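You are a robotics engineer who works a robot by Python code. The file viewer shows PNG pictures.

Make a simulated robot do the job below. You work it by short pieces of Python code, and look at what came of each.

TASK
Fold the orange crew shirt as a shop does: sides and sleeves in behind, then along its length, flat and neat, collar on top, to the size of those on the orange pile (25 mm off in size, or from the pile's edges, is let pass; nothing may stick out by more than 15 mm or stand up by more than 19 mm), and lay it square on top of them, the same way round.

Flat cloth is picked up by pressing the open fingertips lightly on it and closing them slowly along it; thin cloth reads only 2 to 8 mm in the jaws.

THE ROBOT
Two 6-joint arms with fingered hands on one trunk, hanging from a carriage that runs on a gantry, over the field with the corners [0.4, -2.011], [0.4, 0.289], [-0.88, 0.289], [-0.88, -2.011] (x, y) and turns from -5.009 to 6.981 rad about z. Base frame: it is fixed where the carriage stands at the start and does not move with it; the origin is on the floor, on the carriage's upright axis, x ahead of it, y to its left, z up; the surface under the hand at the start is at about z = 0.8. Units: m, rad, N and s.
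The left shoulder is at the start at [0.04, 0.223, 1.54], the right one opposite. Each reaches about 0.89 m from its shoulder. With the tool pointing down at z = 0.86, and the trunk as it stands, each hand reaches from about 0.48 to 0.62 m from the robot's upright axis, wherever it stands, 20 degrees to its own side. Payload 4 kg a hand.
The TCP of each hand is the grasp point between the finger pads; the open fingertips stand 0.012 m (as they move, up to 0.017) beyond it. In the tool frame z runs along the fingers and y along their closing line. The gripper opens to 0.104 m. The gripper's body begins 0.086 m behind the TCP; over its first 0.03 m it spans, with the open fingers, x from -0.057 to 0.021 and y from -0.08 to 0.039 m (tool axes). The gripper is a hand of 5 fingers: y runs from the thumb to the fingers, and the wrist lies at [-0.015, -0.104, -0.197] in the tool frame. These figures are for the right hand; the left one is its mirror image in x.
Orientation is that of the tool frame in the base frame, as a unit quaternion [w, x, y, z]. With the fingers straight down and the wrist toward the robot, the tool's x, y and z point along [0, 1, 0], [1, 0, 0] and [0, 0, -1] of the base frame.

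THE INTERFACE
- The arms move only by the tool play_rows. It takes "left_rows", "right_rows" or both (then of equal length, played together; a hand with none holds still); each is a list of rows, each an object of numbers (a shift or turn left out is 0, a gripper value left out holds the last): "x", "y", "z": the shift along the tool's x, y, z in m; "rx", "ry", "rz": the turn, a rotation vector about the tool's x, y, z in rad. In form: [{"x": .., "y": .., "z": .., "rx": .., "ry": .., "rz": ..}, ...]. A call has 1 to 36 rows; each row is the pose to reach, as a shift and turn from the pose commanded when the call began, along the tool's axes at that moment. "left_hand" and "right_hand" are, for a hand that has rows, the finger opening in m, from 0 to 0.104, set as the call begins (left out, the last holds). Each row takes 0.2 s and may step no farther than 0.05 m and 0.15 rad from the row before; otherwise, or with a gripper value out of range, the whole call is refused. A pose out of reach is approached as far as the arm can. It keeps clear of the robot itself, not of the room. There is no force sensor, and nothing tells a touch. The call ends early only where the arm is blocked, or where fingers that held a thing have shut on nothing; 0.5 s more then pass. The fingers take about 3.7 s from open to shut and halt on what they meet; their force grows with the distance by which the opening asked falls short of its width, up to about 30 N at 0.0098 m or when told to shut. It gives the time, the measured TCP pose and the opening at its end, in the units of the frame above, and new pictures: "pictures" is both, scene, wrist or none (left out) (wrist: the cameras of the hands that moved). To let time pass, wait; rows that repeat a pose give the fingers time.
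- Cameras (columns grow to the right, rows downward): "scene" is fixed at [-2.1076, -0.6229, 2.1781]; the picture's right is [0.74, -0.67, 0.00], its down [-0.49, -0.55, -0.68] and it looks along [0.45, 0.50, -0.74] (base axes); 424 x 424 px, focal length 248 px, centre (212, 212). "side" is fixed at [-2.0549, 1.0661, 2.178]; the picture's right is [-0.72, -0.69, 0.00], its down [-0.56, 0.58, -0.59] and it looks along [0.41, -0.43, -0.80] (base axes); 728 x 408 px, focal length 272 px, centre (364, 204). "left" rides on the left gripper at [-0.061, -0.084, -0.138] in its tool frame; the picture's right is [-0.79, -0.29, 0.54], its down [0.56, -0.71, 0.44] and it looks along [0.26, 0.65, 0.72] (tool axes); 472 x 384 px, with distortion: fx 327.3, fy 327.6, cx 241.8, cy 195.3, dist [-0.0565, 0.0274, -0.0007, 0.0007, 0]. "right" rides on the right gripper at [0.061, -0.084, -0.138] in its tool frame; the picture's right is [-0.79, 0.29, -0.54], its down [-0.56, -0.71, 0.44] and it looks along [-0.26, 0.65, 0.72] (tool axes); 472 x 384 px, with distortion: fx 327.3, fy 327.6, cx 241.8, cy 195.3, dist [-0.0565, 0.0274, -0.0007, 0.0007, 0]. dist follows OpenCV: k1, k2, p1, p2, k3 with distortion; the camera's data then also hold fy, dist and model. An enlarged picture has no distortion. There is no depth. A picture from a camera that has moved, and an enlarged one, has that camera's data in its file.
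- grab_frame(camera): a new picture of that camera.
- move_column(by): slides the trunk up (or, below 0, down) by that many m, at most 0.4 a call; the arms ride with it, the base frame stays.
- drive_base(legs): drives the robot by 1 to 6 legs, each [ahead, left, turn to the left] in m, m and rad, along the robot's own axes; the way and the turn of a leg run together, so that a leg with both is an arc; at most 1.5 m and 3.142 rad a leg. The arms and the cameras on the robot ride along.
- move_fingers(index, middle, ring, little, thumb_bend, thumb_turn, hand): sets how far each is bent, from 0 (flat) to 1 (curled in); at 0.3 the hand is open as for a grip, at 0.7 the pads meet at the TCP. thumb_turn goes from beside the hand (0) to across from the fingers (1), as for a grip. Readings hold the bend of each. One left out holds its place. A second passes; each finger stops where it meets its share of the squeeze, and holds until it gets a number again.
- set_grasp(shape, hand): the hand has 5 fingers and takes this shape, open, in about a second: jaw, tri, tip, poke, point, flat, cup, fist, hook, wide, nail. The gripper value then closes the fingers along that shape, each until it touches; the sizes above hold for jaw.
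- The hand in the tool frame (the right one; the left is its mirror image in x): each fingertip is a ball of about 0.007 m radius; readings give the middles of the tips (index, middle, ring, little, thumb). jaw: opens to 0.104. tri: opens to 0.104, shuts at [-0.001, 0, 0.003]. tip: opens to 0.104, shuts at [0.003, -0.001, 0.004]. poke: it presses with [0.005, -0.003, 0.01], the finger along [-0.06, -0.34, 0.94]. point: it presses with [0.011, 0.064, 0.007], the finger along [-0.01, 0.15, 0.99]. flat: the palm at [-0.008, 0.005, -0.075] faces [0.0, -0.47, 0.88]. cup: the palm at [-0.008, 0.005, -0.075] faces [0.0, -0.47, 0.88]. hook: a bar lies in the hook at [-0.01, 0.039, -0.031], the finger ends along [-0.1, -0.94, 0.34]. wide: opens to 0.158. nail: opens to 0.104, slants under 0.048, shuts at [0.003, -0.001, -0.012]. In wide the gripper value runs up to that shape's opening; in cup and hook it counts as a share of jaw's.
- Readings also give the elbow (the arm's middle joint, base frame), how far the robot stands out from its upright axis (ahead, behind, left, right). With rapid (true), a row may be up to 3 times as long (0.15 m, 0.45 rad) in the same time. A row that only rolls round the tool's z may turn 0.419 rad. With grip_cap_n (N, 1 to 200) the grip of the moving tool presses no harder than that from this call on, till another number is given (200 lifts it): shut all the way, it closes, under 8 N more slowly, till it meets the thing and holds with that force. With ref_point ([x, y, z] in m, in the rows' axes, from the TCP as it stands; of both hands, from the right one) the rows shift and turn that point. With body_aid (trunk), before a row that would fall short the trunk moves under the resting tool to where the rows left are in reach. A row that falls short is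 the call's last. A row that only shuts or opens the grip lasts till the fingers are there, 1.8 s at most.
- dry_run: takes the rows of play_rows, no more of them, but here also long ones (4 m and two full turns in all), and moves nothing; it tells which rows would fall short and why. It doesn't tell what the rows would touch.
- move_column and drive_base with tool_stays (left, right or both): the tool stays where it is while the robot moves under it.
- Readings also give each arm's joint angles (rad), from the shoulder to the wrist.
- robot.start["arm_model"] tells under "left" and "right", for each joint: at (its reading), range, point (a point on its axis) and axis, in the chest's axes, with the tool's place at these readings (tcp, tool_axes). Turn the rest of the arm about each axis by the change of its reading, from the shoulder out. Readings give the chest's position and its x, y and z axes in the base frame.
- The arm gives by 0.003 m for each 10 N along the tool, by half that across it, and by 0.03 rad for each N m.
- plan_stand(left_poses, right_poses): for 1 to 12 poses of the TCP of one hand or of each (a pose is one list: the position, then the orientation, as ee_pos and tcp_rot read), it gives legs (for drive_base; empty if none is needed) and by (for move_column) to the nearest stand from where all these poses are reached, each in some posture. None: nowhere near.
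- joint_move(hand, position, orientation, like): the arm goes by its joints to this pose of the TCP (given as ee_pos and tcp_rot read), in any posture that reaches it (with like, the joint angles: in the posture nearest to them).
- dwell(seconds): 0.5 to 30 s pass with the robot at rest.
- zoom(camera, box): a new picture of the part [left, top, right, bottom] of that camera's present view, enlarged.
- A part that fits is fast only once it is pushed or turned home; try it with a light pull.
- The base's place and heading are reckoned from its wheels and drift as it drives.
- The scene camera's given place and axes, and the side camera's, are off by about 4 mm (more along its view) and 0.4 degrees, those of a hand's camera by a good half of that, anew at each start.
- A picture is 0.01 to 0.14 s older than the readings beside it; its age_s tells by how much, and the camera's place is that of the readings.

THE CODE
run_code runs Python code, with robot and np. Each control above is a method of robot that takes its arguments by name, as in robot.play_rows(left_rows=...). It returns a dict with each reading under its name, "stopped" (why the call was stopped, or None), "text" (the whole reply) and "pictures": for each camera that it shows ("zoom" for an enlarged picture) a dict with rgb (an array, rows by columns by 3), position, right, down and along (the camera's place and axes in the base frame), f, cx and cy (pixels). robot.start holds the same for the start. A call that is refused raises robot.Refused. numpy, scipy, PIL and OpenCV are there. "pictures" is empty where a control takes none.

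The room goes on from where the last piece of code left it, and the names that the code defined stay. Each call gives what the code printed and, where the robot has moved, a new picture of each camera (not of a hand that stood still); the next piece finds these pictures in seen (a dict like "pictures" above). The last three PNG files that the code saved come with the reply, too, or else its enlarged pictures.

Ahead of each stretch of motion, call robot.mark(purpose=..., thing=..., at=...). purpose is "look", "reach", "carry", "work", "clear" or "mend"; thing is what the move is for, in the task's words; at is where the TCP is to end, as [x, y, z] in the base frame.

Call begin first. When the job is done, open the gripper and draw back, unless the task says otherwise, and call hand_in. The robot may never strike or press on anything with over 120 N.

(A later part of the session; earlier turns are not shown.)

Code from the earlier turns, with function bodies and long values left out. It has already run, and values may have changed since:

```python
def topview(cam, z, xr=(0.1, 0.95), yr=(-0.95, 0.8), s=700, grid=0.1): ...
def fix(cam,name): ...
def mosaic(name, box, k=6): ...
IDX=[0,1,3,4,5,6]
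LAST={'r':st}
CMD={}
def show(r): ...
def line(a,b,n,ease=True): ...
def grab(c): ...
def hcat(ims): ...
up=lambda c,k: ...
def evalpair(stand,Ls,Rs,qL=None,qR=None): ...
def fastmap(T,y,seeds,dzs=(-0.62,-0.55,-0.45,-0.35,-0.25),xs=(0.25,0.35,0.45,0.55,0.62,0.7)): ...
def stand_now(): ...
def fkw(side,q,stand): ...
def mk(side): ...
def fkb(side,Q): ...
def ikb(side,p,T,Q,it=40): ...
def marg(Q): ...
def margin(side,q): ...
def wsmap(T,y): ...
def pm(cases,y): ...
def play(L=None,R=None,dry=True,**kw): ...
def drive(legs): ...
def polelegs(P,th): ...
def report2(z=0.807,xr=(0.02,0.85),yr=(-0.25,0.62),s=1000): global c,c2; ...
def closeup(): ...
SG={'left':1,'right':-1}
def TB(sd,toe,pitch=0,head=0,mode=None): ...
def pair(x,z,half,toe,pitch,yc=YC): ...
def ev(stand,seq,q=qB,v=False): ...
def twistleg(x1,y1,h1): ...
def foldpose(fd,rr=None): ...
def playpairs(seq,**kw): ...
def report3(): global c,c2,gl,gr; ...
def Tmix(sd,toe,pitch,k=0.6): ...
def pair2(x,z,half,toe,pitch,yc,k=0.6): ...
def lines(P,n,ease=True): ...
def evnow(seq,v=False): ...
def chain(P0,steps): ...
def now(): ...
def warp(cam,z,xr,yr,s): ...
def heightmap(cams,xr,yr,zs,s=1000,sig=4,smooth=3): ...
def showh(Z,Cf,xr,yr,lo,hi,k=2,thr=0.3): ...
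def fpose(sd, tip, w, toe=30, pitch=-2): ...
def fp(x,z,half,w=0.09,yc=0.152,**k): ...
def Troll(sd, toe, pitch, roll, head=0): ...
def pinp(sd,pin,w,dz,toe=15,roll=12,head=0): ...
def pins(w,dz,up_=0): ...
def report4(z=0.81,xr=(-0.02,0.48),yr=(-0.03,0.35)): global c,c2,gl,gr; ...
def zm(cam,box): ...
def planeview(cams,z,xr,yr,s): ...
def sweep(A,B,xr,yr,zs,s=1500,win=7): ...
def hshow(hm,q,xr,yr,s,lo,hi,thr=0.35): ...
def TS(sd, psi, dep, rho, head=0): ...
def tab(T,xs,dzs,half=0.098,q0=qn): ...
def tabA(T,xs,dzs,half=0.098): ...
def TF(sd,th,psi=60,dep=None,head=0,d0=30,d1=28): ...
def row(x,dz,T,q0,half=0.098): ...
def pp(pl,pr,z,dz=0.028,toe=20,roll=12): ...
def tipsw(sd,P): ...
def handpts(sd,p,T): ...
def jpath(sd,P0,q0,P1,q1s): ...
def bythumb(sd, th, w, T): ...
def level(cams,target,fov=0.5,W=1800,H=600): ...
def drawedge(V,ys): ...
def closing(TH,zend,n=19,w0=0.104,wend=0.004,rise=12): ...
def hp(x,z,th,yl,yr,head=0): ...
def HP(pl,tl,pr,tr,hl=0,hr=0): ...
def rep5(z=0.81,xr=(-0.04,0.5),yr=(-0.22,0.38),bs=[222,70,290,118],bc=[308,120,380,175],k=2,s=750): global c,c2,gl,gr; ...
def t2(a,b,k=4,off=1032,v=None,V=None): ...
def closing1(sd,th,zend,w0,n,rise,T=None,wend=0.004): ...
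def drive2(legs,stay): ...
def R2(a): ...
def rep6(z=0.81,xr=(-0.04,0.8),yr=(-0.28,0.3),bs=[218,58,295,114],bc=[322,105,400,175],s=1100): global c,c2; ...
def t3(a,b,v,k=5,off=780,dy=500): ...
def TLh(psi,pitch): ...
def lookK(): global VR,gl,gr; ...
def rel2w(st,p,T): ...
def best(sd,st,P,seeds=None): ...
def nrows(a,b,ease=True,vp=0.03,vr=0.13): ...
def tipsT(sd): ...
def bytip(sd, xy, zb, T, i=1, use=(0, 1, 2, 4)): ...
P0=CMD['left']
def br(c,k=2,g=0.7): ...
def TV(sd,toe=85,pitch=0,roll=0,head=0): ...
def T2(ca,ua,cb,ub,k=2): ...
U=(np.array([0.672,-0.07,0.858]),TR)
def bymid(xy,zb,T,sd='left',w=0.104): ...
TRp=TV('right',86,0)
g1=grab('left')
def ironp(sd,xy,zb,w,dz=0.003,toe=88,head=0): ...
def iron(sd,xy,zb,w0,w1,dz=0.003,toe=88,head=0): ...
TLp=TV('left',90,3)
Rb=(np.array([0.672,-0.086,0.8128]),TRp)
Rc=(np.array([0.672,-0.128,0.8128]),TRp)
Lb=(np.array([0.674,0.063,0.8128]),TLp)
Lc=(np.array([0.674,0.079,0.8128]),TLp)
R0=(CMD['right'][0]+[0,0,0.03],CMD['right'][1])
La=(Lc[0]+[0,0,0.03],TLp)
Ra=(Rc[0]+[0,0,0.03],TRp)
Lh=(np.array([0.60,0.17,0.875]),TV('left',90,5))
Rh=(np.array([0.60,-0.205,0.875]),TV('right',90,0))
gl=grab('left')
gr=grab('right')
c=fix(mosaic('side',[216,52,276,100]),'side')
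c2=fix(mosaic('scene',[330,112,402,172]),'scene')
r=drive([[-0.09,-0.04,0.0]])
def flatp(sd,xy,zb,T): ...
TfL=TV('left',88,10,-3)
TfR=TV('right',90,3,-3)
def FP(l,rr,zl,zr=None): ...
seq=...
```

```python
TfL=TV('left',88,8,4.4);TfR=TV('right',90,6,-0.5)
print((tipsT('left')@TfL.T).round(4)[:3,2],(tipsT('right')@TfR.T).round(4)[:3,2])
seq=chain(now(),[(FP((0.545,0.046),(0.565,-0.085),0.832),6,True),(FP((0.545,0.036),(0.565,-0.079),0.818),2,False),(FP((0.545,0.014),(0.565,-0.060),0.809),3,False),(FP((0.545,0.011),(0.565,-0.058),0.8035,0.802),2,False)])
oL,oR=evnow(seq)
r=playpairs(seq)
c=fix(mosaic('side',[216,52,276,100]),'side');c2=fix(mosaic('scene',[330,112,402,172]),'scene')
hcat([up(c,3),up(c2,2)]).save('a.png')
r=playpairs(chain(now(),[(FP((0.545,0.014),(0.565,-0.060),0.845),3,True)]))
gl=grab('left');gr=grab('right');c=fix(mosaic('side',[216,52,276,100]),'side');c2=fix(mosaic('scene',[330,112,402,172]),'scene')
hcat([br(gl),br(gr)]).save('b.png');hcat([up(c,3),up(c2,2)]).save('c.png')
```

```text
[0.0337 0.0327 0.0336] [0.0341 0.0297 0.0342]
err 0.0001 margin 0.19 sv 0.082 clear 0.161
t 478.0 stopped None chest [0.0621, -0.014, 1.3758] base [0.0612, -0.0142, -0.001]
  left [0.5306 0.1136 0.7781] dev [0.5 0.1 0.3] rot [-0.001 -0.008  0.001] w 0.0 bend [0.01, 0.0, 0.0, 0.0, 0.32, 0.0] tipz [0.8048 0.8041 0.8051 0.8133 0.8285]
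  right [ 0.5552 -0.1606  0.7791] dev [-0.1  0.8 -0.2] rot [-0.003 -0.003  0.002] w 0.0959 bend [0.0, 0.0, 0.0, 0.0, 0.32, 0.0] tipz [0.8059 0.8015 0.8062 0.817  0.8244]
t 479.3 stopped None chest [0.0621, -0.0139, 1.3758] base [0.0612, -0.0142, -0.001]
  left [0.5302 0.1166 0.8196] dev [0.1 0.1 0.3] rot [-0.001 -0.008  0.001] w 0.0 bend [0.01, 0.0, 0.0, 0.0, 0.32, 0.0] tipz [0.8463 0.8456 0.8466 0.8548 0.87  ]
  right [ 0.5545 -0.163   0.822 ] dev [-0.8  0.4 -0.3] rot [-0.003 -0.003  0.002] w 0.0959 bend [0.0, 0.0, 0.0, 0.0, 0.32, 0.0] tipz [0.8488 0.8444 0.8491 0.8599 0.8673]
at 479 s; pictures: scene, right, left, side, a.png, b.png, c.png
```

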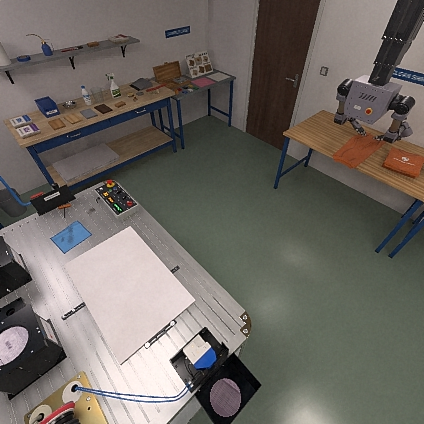

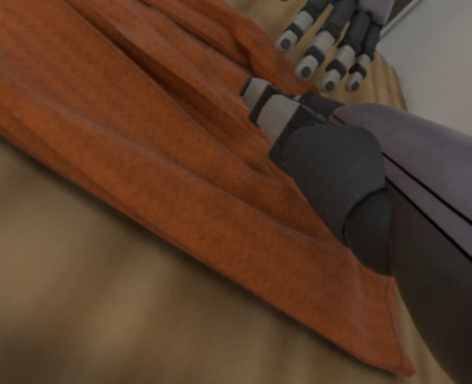

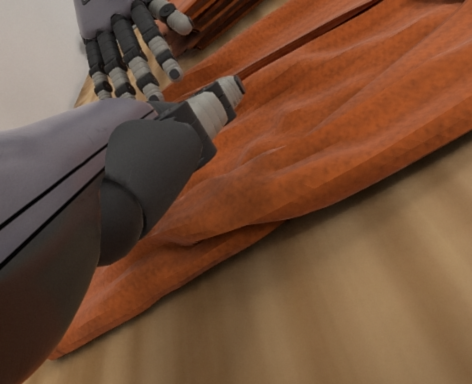

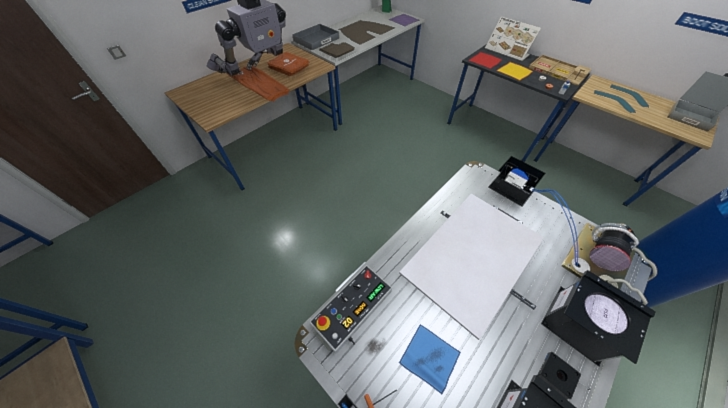

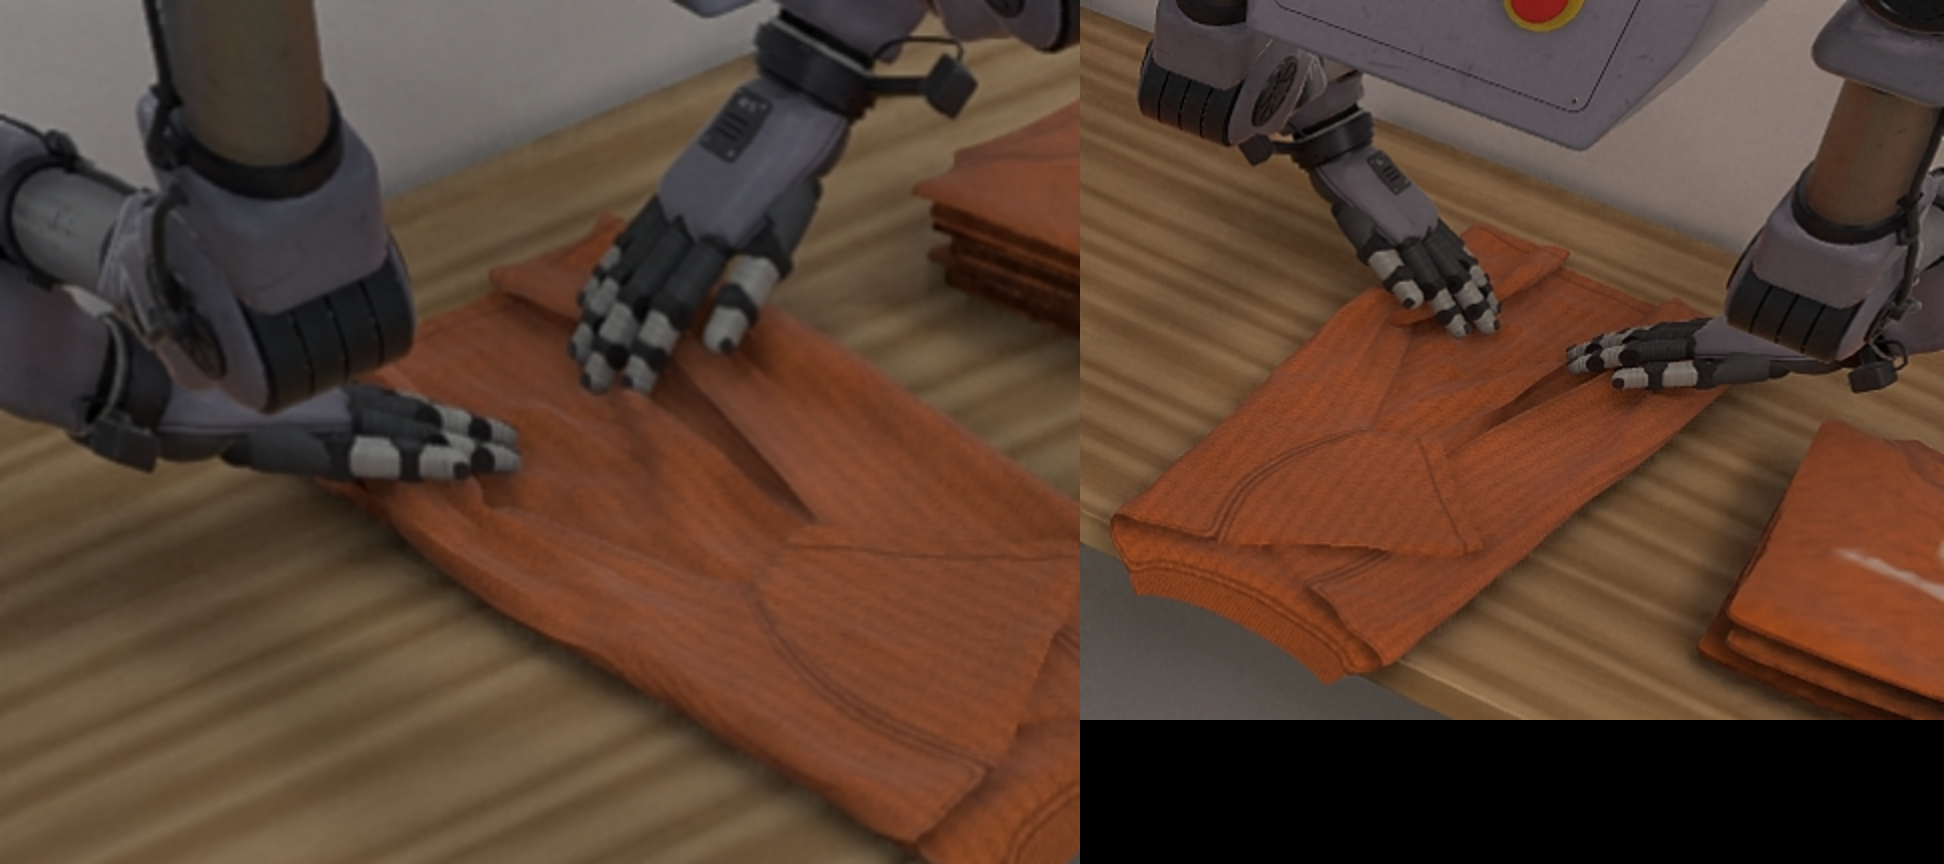

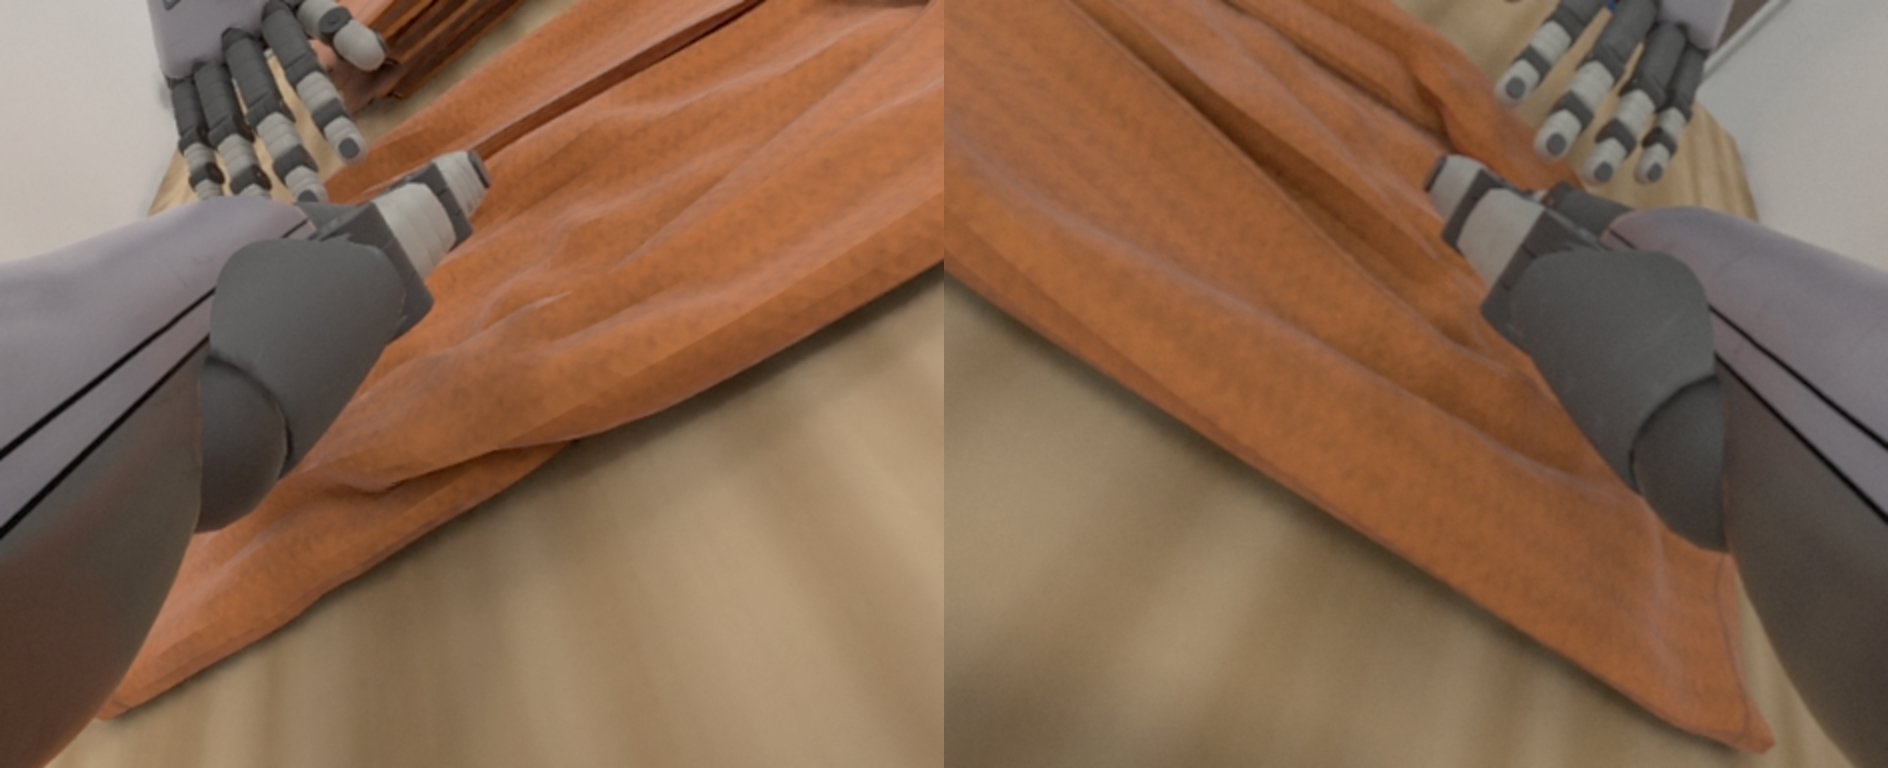

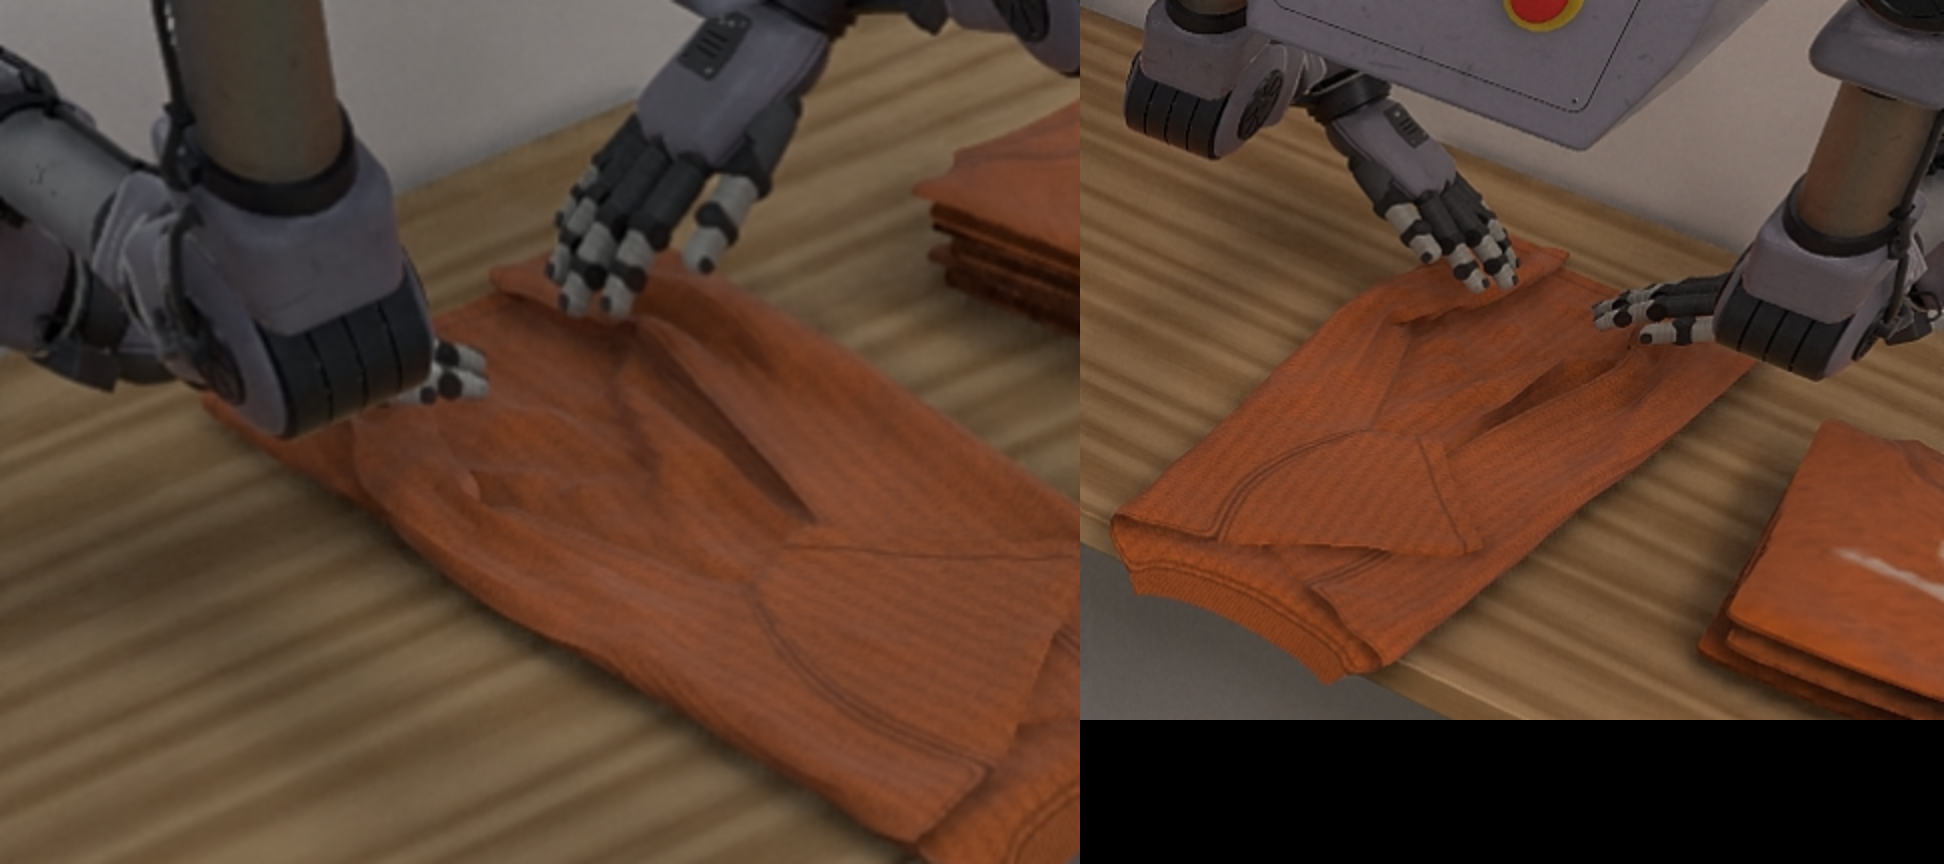

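```python
for cz in(1.30,1.376,1.44):
  for rx in(0.55,0.60,0.65):
    out=[]
    for toe,roll in((30,0),(30,12),(30,20),(40,0),(40,12),(50,8)):
        o=best('left',(0,0,0,cz),(np.array([rx,0.085,0.812]),Troll('left',toe,0,roll)))
        out.append('t%d r%d: e%.3f m%.2f s%.3f'%(toe,roll,*o[:3]) if o else 'none')
    print(cz,rx,' | '.join(out))
```

```text
1.3 0.55 t30 r0: e0.000 m-0.15 s0.143 | t30 r12: e0.000 m-0.04 s0.142 | t30 r20: e0.000 m0.04 s0.133 | t40 r0: e0.000 m-0.11 s0.145 | t40 r12: e0.000 m0.02 s0.135 | t50 r8: e0.000 m0.03 s0.131
1.3 0.6 t30 r0: e0.000 m-0.06 s0.133 | t30 r12: e0.000 m0.05 s0.121 | t30 r20: e0.000 m0.12 s0.107 | t40 r0: e0.000 m-0.01 s0.128 | t40 r12: e0.000 m0.10 s0.108 | t50 r8: e0.000 m0.11 s0.102
1.3 0.65 t30 r0: e0.000 m0.04 s0.101 | t30 r12: e0.000 m0.15 s0.083 | t30 r20: e0.000 m0.22 s0.064 | t40 r0: e0.000 m0.09 s0.092 | t40 r12: e0.000 m0.21 s0.063 | t50 r8: e0.000 m0.23 s0.052
1.376 0.55 t30 r0: e0.000 m-0.10 s0.128 | t30 r12: e0.000 m0.00 s0.120 | t30 r20: e0.000 m0.08 s0.106 | t40 r0: e0.000 m-0.06 s0.129 | t40 r12: e0.000 m0.05 s0.108 | t50 r8: e0.000 m0.06 s0.103
1.376 0.6 t30 r0: e0.000 m-0.01 s0.104 | t30 r12: e0.000 m0.09 s0.086 | t30 r20: e0.000 m0.17 s0.067 | t40 r0: e0.000 m0.03 s0.096 | t40 r12: e0.000 m0.15 s0.068 | t50 r8: e0.000 m0.16 s0.059
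1.376 0.65 t30 r0: e0.000 m0.10 s0.053 | t30 r12: e0.001 m0.23 s0.000 | t30 r20: e0.016 m0.23 s0.043 | t40 r0: e0.000 m0.16 s0.035 | t40 r12: e0.017 m0.21 s0.045 | t50 r8: e0.024 m0.23 s0.036
1.44 0.55 t30 r0: e0.000 m-0.05 s0.101 | t30 r12: e0.000 m0.06 s0.082 | t30 r20: e0.000 m0.14 s0.062 | t40 r0: e0.000 m-0.00 s0.094 | t40 r12: e0.000 m0.11 s0.066 | t50 r8: e0.000 m0.13 s0.058
1.44 0.6 t30 r0: e0.000 m0.06 s0.053 | t30 r12: e0.001 m0.22 s0.000 | t30 r20: e0.016 m0.19 s0.043 | t40 r0: e0.000 m0.11 s0.037 | t40 r12: e0.015 m0.18 s0.035 | t50 r8: e0.022 m0.18 s0.039
1.44 0.65 t30 r0: e0.032 m0.13 s0.030 | t30 r12: e0.049 m0.19 s0.028 | t30 r20: e0.059 m0.22 s0.035 | t40 r0: e0.038 m0.14 s0.041 | t40 r12: e0.056 m0.19 s0.043 | t50 r8: e0.062 m0.20 s0.040
at 479 s; pictures: none, as the robot has not moved
```

```python
YC=-0.028
def fp(phi,r,xf=0.345,half=0.095,z0=0.813,toe=None,pitch=None,roll=None):
    f=np.radians(phi);s=phi/180
    toe=30+8*s if toe is None else toe;pitch=-2+62*s if pitch is None else pitch;roll=3+12*np.sin(f)*(1-s) if roll is None else roll
    return [(np.array([xf+r*np.cos(f),YC+SG[sd]*half,z0+r*np.sin(f)]),Troll(sd,toe,pitch,roll)) for sd in('left','right')]
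for bx,phis in((0.03,(0,10,20,30,40,50,60)),(-0.32,(120,130,140,150,160,170,178)),(-0.38,(120,130,140,150,160,170,178))):
    st=(bx,YC,0,1.376);seq=[fp(p,0.31 if p<5 else 0.298) for p in phis]
    q0=best('left',st,seq[0][0])[3]
    e,oL,oR=evalpair(st,[s_[0] for s_ in seq],[s_[1] for s_ in seq],q0,q0);print(bx,np.round(e,3))
    for p,s_,o in zip(phis,seq,oL):print('  ',p,s_[0][0].round(3),'e%.3f m%.2f s%.3f'%o[:3],o[3][IDX].round(2))
c=fix(mosaic('side',[250,88,290,116]),'side');c2=fix(mosaic('scene',[325,145,365,175]),'scene')
hcat([up(c,4),up(c2,4)]).save('a.png');print(c['rgb'].shape,c2['rgb'].shape)
```

```text
0.03 [ 0.    -0.13   0.076  0.097]
   0 [0.655 0.067 0.813] e0.000 m0.08 s0.076 [ 0.59 -0.2   0.81  0.17 -0.88 -0.51]
   10 [0.638 0.067 0.865] e0.000 m0.03 s0.119 [ 0.46 -0.21  1.18  0.2  -1.08 -0.51]
   20 [0.625 0.067 0.915] e0.000 m0.00 s0.141 [ 0.39 -0.22  1.43  0.24 -1.23 -0.49]
   30 [0.603 0.067 0.962] e0.000 m-0.03 s0.139 [ 0.33 -0.23  1.66  0.27 -1.36 -0.48]
   40 [0.573 0.067 1.005] e0.000 m-0.06 s0.123 [ 0.26 -0.25  1.88  0.3  -1.47 -0.46]
   50 [0.537 0.067 1.041] e0.000 m-0.09 s0.102 [ 0.19 -0.27  2.09  0.33 -1.57 -0.45]
   60 [0.494 0.067 1.071] e0.000 m-0.13 s0.081 [ 0.11 -0.32  2.29  0.35 -1.65 -0.46]
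-0.32 [0.    0.07  0.059 0.111]
   120 [0.196 0.067 1.071] e0.000 m0.07 s0.101 [ 0.03 -0.12  2.18  0.72 -1.14 -0.59]
   130 [0.153 0.067 1.041] e0.000 m0.09 s0.095 [-0.15 -0.09  2.24  0.84 -1.01 -0.73]
   140 [0.117 0.067 1.005] e0.000 m0.14 s0.087 [-0.31 -0.04  2.23  1.03 -0.85 -0.92]
   150 [0.087 0.067 0.962] e0.000 m0.21 s0.071 [-0.41  0.04  2.14  1.32 -0.71 -1.21]
   160 [0.065 0.067 0.915] e0.000 m0.29 s0.059 [-0.44  0.12  1.97  1.74 -0.65 -1.61]
   170 [0.052 0.067 0.865] e0.000 m0.33 s0.070 [-0.4   0.15  1.7   2.12 -0.75 -2.01]
   178 [0.047 0.067 0.823] e0.000 m0.33 s0.080 [-0.31  0.15  1.43  2.3  -0.9  -2.25]
-0.38 [0.    0.099 0.062 0.111]
   120 [0.196 0.067 1.071] e0.000 m0.10 s0.112 [ 0.19 -0.09  1.98  0.74 -1.1  -0.6 ]
   130 [0.153 0.067 1.041] e0.000 m0.11 s0.104 [ 0.02 -0.08  2.06  0.84 -0.99 -0.71]
   140 [0.117 0.067 1.005] e0.000 m0.15 s0.092 [-0.13 -0.04  2.07  1.   -0.86 -0.89]
   150 [0.087 0.067 0.962] e0.000 m0.21 s0.076 [-0.23  0.02  2.01  1.27 -0.73 -1.15]
   160 [0.065 0.067 0.915] e0.000 m0.27 s0.062 [-0.27  0.09  1.86  1.65 -0.67 -1.52]
   170 [0.052 0.067 0.865] e0.000 m0.32 s0.068 [-0.24  0.13  1.6   2.03 -0.74 -1.93]
   178 [0.047 0.067 0.823] e0.000 m0.32 s0.074 [-0.15  0.13  1.31  2.25 -0.89 -2.2 ]
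(168, 240, 3) (180, 240, 3)
at 479 s; pictures: a.png
```

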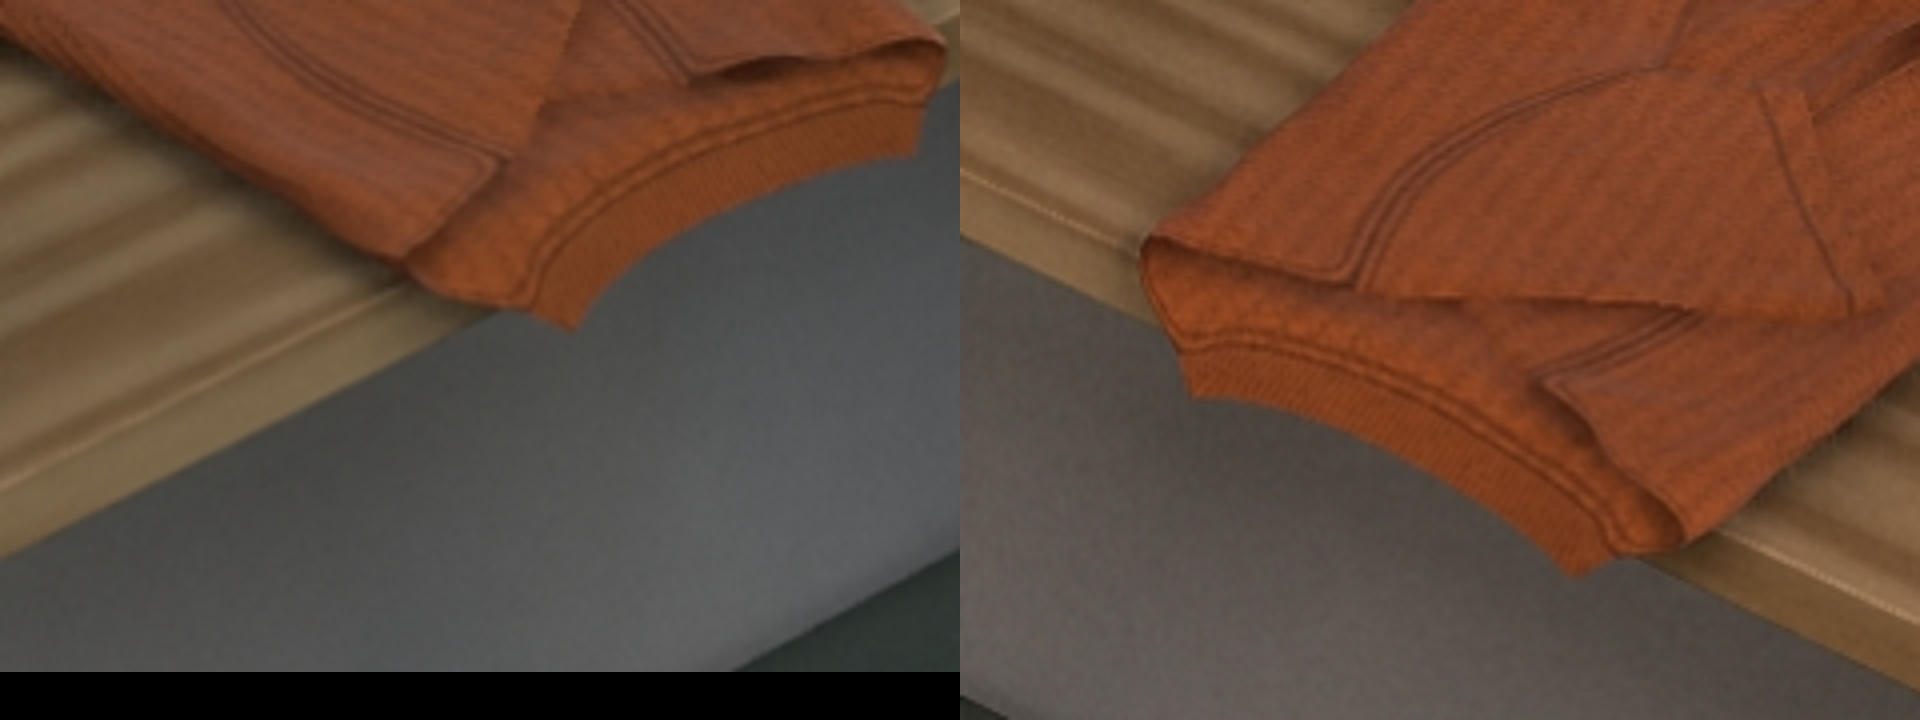

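```python
for n,a,b in(('Ltip',(573,332),(233,399)),('Rtip',(914,157),(617,576)),('Lsh',(400,263),(190,238)),('Rsh',(940,42),(728,538)),('Lflap',(508,160),(395,288)),('Rflap',(690,82),(578,380))):
    print(n,T2(c,a,c2,b,4))
def fp(phi,r,xf=0.345,half=0.095,z0=0.813,yc=None):
    f=np.radians(phi);yc=YC if yc is None else yc
    toe=np.interp(phi,[0,60,180],[30,36,38]);pitch=np.interp(phi,[0,20,60,120,180],[-2.4,10,34,42,60]);roll=np.interp(phi,[0,30,60,120,180],[3,14,18,10,3])
    return [(np.array([xf+r*np.cos(f),yc+SG[sd]*half,z0+r*np.sin(f)]),Troll(sd,toe,pitch,roll)) for sd in('left','right')]
for bx,phis in((0.03,(0,10,20,30,40,50,60)),(-0.27,(120,130,140,150,160,170,178)),(-0.34,(120,130,140,150,160,170,178))):
    st=(bx,YC,0,1.376);seq=[fp(p,0.31 if p<5 else 0.298) for p in phis]
    q0=best('left',st,seq[0][0])[3]
    e,oL,oR=evalpair(st,[s_[0] for s_ in seq],[s_[1] for s_ in seq],q0,q0);print(bx,np.round(e,3))
    print([(p,round(o[1],2),round(o[2],3)) for p,o in zip(phis,oL)])
```

```text
Ltip (array([0.0444, 0.0346, 0.7695]), array([0.0007, 0.0007]))
Rtip (array([ 0.0443, -0.1228,  0.7717]), array([0.0002, 0.0002]))
Lsh (array([0.0672, 0.0819, 0.8098]), array([0.0006, 0.0006]))
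Rsh (array([ 0.0518, -0.1502,  0.8027]), array([0.0012, 0.0012]))
Lflap (array([0.101 , 0.0122, 0.8061]), array([0.0003, 0.0003]))
Rflap (array([ 0.095 , -0.0659,  0.8067]), array([0.0002, 0.0002]))
0.03 [0.    0.047 0.075 0.097]
[(0, np.float64(0.08), np.float64(0.075)), (10, np.float64(0.05), np.float64(0.119)), (20, np.float64(0.05), np.float64(0.134)), (30, np.float64(0.07), np.float64(0.132)), (40, np.float64(0.1), np.float64(0.122)), (50, np.float64(0.14), np.float64(0.107)), (60, np.float64(0.21), np.float64(0.092))]
-0.27 [0.    0.165 0.059 0.113]
[(120, np.float64(0.17), np.float64(0.09)), (130, np.float64(0.18), np.float64(0.084)), (140, np.float64(0.21), np.float64(0.076)), (150, np.float64(0.3), np.float64(0.062)), (160, np.float64(0.35), np.float64(0.059)), (170, np.float64(0.35), np.float64(0.076)), (178, np.float64(0.34), np.float64(0.086))]
-0.34 [0.    0.174 0.063 0.113]
[(120, np.float64(0.17), np.float64(0.104)), (130, np.float64(0.19), np.float64(0.095)), (140, np.float64(0.22), np.float64(0.085)), (150, np.float64(0.27), np.float64(0.071)), (160, np.float64(0.32), np.float64(0.063)), (170, np.float64(0.34), np.float64(0.071)), (178, np.float64(0.33), np.float64(0.079))]
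at 479 s; pictures: none, as the robot has not moved
```

```python
robot.mark(purpose='reach',thing='orange crew shirt, hem',at=[0.68,0.06,0.88])
Lh=(np.array([0.585,0.125,0.885]),TV('left',62,4,6));Rh=(np.array([0.595,-0.175,0.885]),TV('right',62,4,6))
seq=chain(now(),[([Lh,Rh],5,True)]);_=evnow(seq);r=playpairs(seq)
r=robot.set_grasp(shape='jaw',hand='left');r=robot.set_grasp(shape='jaw',hand='right');LAST['r']=r
st=stand_now();r=drive([twistleg(0.035,YC,0.0)])
HV=[(np.array([0.675,YC+SG[sd]*0.09,0.885]),Troll(sd,30,0,5)) for sd in('left','right')]
seq=chain(now(),[(HV,8,True)]);_=evnow(seq);r=playpairs(seq,lh=0.062,rh=0.062)
gl=grab('left');gr=grab('right');c=fix(mosaic('side',[216,52,290,112]),'side')
hcat([br(gl),br(gr)]).save('a.png');up(c,3).save('b.png');hcat([topview(g,0.806,(0.55,0.78),(-0.2,0.15),2600,0.02) for g in(gl,gr)]).save('c.png')
```

```text
err 0.0000 margin 0.17 sv 0.108 clear 0.171
t 480.8 stopped None chest [0.0621, -0.0139, 1.3758] base [0.0612, -0.0142, -0.001]
  left [0.5851 0.1257 0.8857] dev [0.1 0.7 0.7] rot [ 0.001 -0.     0.007] w 0.0 bend [0.01, 0.0, 0.0, 0.0, 0.32, 0.0] tipz [0.9063 0.9037 0.9047 0.9136 0.9337]
  right [ 0.5945 -0.174   0.8852] dev [-0.5  1.   0.2] rot [-0.002  0.004 -0.   ] w 0.0959 bend [0.0, 0.0, 0.0, 0.0, 0.32, 0.0] tipz [0.9103 0.9026 0.9045 0.9133 0.9332]
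t 484.1 stopped None chest [0.0358, -0.0273, 1.3758] base [0.034, -0.0243, 0.001]
  left [0.5592 0.1113 0.8852] dev [0.2 0.5 0.2] rot [ 0.002 -0.002  0.005] w 0.1014 bend [0.3, 0.3, 0.3, 0.32, 0.29, 0.97] tipz [0.8811 0.8769 0.8793 0.8936 0.8716]
  right [ 0.5682 -0.1883  0.8851] dev [-0.4  0.9  0.1] rot [-0.002  0.002  0.003] w 0.1026 bend [0.3, 0.3, 0.3, 0.3, 0.3, 0.97] tipz [0.8799 0.8769 0.8793 0.8943 0.8729]
err 0.0000 margin 0.07 sv 0.103 clear 0.089
t 486.2 stopped None chest [0.0355, -0.0275, 1.3758] base [0.0339, -0.0244, 0.001]
  left [0.675  0.0631 0.8861] dev [0.  1.1 1.1] rot [ 0.002 -0.     0.001] w 0.0621 bend [0.46, 0.46, 0.46, 0.46, 0.46, 1.0] tipz [0.876  0.8736 0.876  0.8867 0.8765]
  right [ 0.6739 -0.1167  0.8851] dev [-1.1  1.3  0.1] rot [-0.003  0.005  0.005] w 0.0621 bend [0.46, 0.46, 0.46, 0.46, 0.46, 0.99] tipz [0.8742 0.8738 0.8754 0.8852 0.8754]
at 486 s; pictures: scene, right, left, side, a.png, b.png, c.png
```

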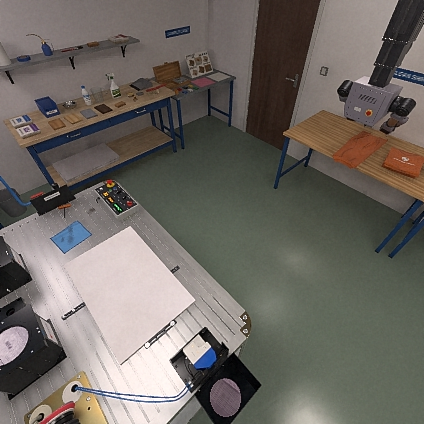

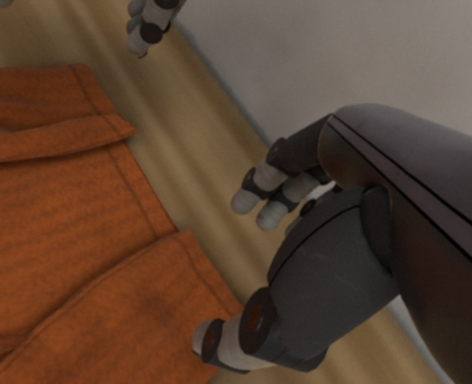

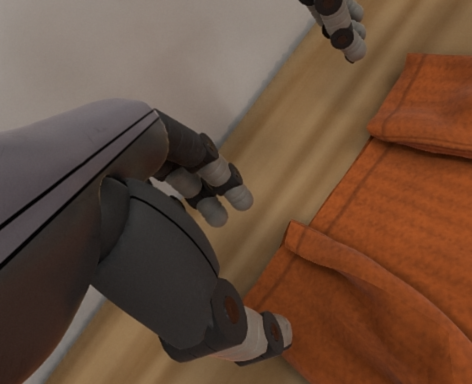

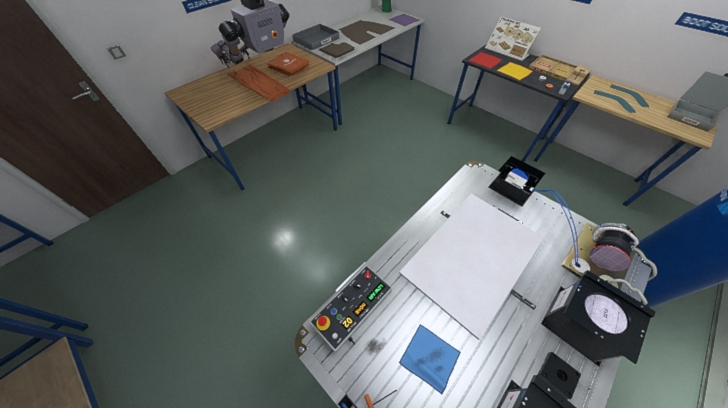

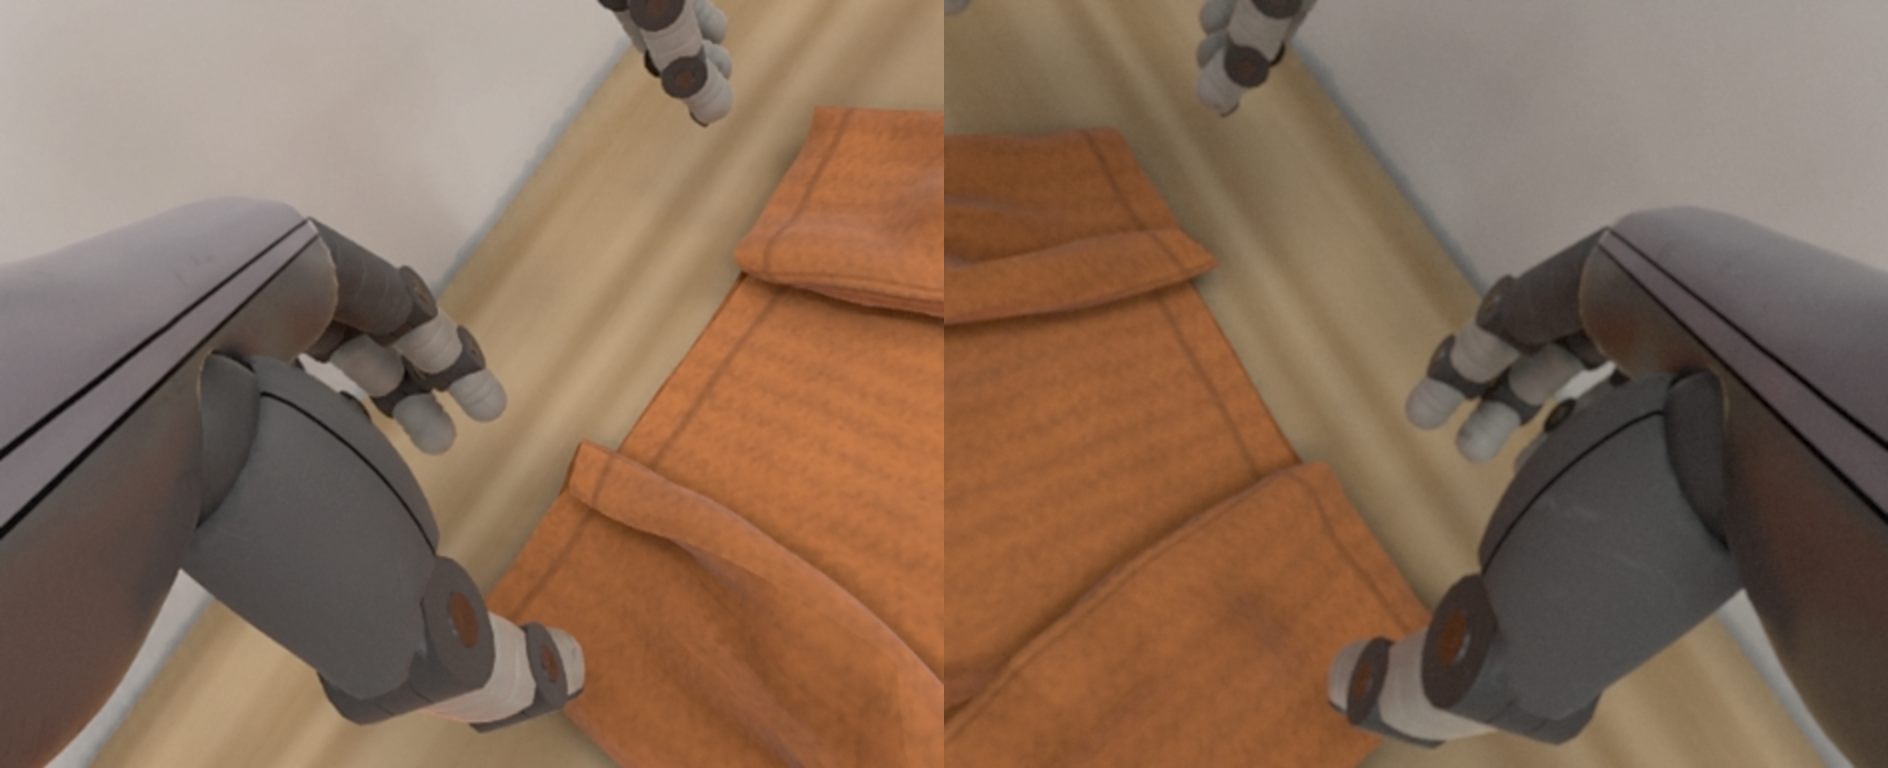

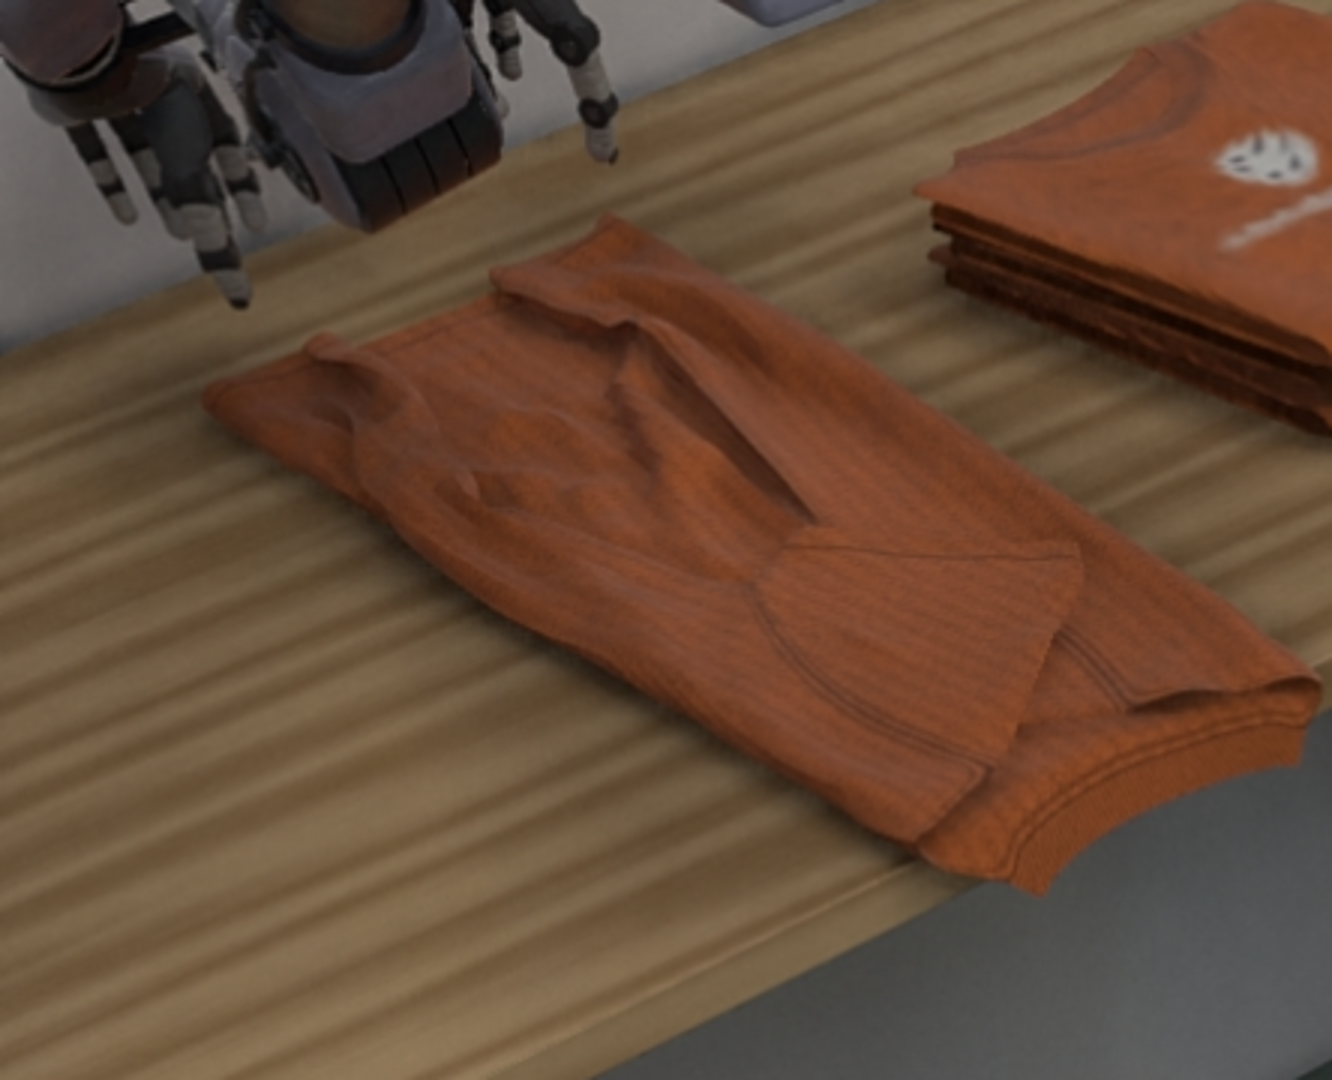

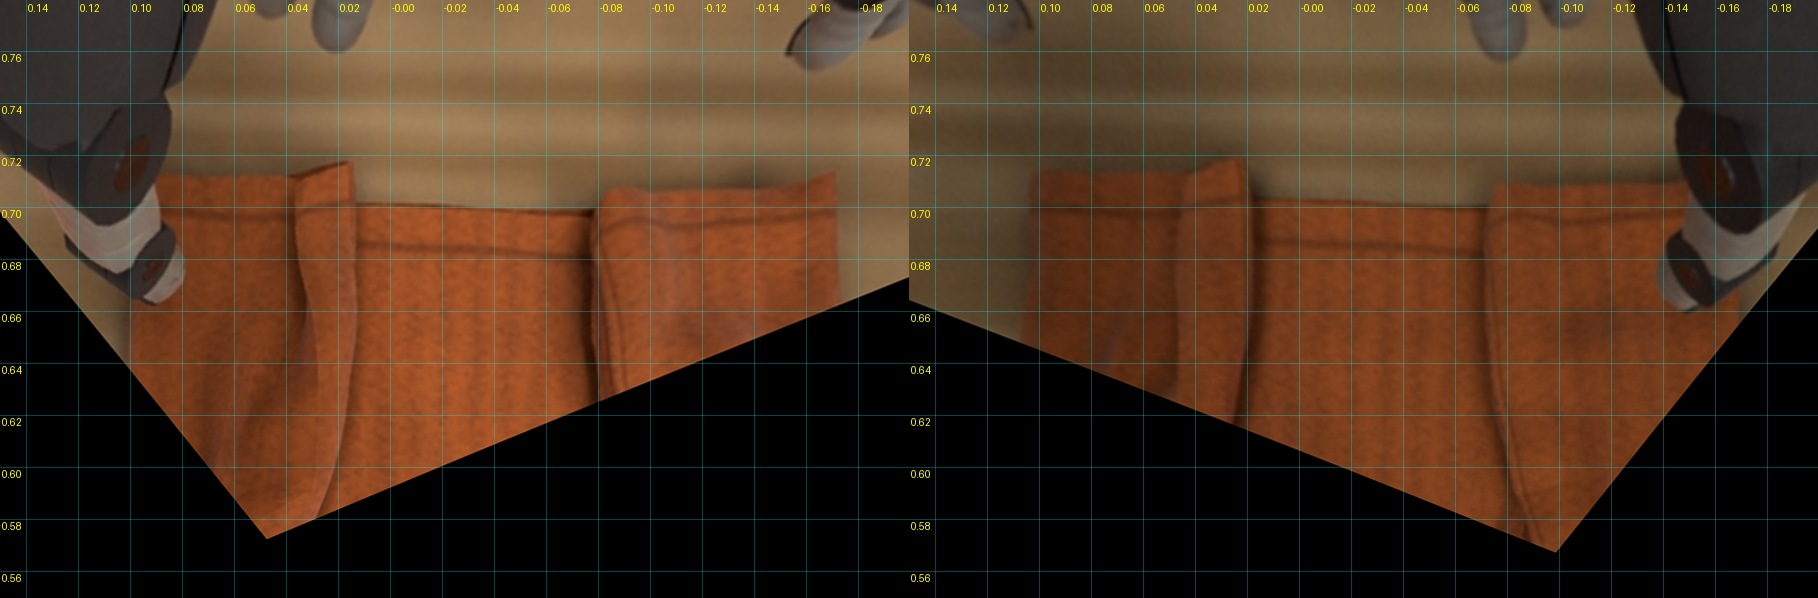

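```python
YH=-0.032
TP={'left':Troll('left',30,-1.3,3),'right':Troll('right',30,-2.0,3)}
THx={sd:np.array([0.664,YH+SG[sd]*0.10,0.8096]) for sd in SG}
def pin2(w,dz=0):return [bythumb(sd,THx[sd]+[0,0,dz],w,TP[sd]) for sd in('left','right')]
seq=chain(now(),[(pin2(0.056,0.03),4,False),(pin2(0.056),4,True)]);_=evnow(seq)
seqc=[pin2(max(0.006,0.056-0.028*max(0,0.2*i-0.05)),0.0008*min(1,max(0,(i-4)/4))) for i in range(1,13)];_=evnow(seq+seqc)
robot.mark(purpose='reach',thing='orange crew shirt, hem',at=seqc[-1][0][0].tolist())
r=playpairs(seq,lh=0.056,rh=0.056)
g0=[grab('left'),grab('right')]
r=playpairs(seqc,lh=0.0,rh=0.0,grip_cap_n=25)
g1=[grab('left'),grab('right')]
hcat([br(g) for g in g1]).save('a.png')
P0=now();print(P0[0][0],P0[1][0])
U=[(P0[i][0]+[-0.008,0,0.052],Troll(sd,31,4,7)) for i,sd in enumerate(('left','right'))]
robot.mark(purpose='work',thing='orange crew shirt, fold along its length',at=[0.06,0.06,0.83])
seq=chain(now(),[(U,5,True)]);_=evnow(seq);r=playpairs(seq)
gl=grab('left');gr=grab('right');c=fix(mosaic('side',[216,52,290,112]),'side')
hcat([br(gl),br(gr)]).save('b.png');up(c,3).save('c.png')
```

```text
err 0.0011 margin 0.08 sv 0.000 clear 0.071
err 1.4580 margin -0.00 sv 0.000 clear -0.105
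t 488.4 stopped None chest [0.036, -0.0274, 1.3758] base [0.0339, -0.0244, 0.001]
  left [0.6968 0.0515 0.8128] dev [1.5 1.4 1.5] rot [-0.001 -0.001  0.007] w 0.0552 bend [0.49, 0.49, 0.48, 0.49, 0.5, 1.0] tipz [0.8021 0.8006 0.804  0.814  0.8032]
  right [ 0.696  -0.1137  0.8137] dev [0.7 0.4 2.9] rot [-0.005 -0.     0.003] w 0.0564 bend [0.49, 0.49, 0.48, 0.49, 0.48, 0.99] tipz [0.802  0.8024 0.8045 0.8149 0.8055]
Traceback (most recent call last):
  File "code165", line 10, in <module>
    r=playpairs(seqc,lh=0.0,rh=0.0,grip_cap_n=25)
  File "code48", line 7, in playpairs
    def playpairs(seq,**kw):return play(L=[s_[0] for s_ in seq],R=[s_[1] for s_ in seq],**kw)
                                   ~~~~^^^^^^^^^^^^^^^^^^^^^^^^^^^^^^^^^^^^^^^^^^^^^^^^^^^^^^
  File "code40", line 9, in play
    if 'fall short' in d:raise RuntimeError(d)
                         ^^^^^^^^^^^^^^^^^^^^^
RuntimeError: right hand would fall short: row 4, 5, 6, 7, 8, 9, 10, 11, 12 (row 4: joint 3 at its end (1 is at the shoulder); short by 0.004 m and 0.0 rad; another posture of the arm reaches the last pose; with body_aid the robot looks for a place from which the rows are in reach)
left fingertips at the last pose, as now bent (base frame): [[0.7, 0.039, 0.809], [0.709, 0.055, 0.808], [0.719, 0.071, 0.811], [0.73, 0.091, 0.822], [0.642, 0.082, 0.811]]
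right fingertips at the last pose, as now bent (base frame): [[0.699, -0.1, 0.808], [0.708, -0.117, 0.808], [0.719, -0.133, 0.81], [0.729, -0.152, 0.821], [0.64, -0.143, 0.811]]
at 488 s; pictures: scene, right, left, side
```

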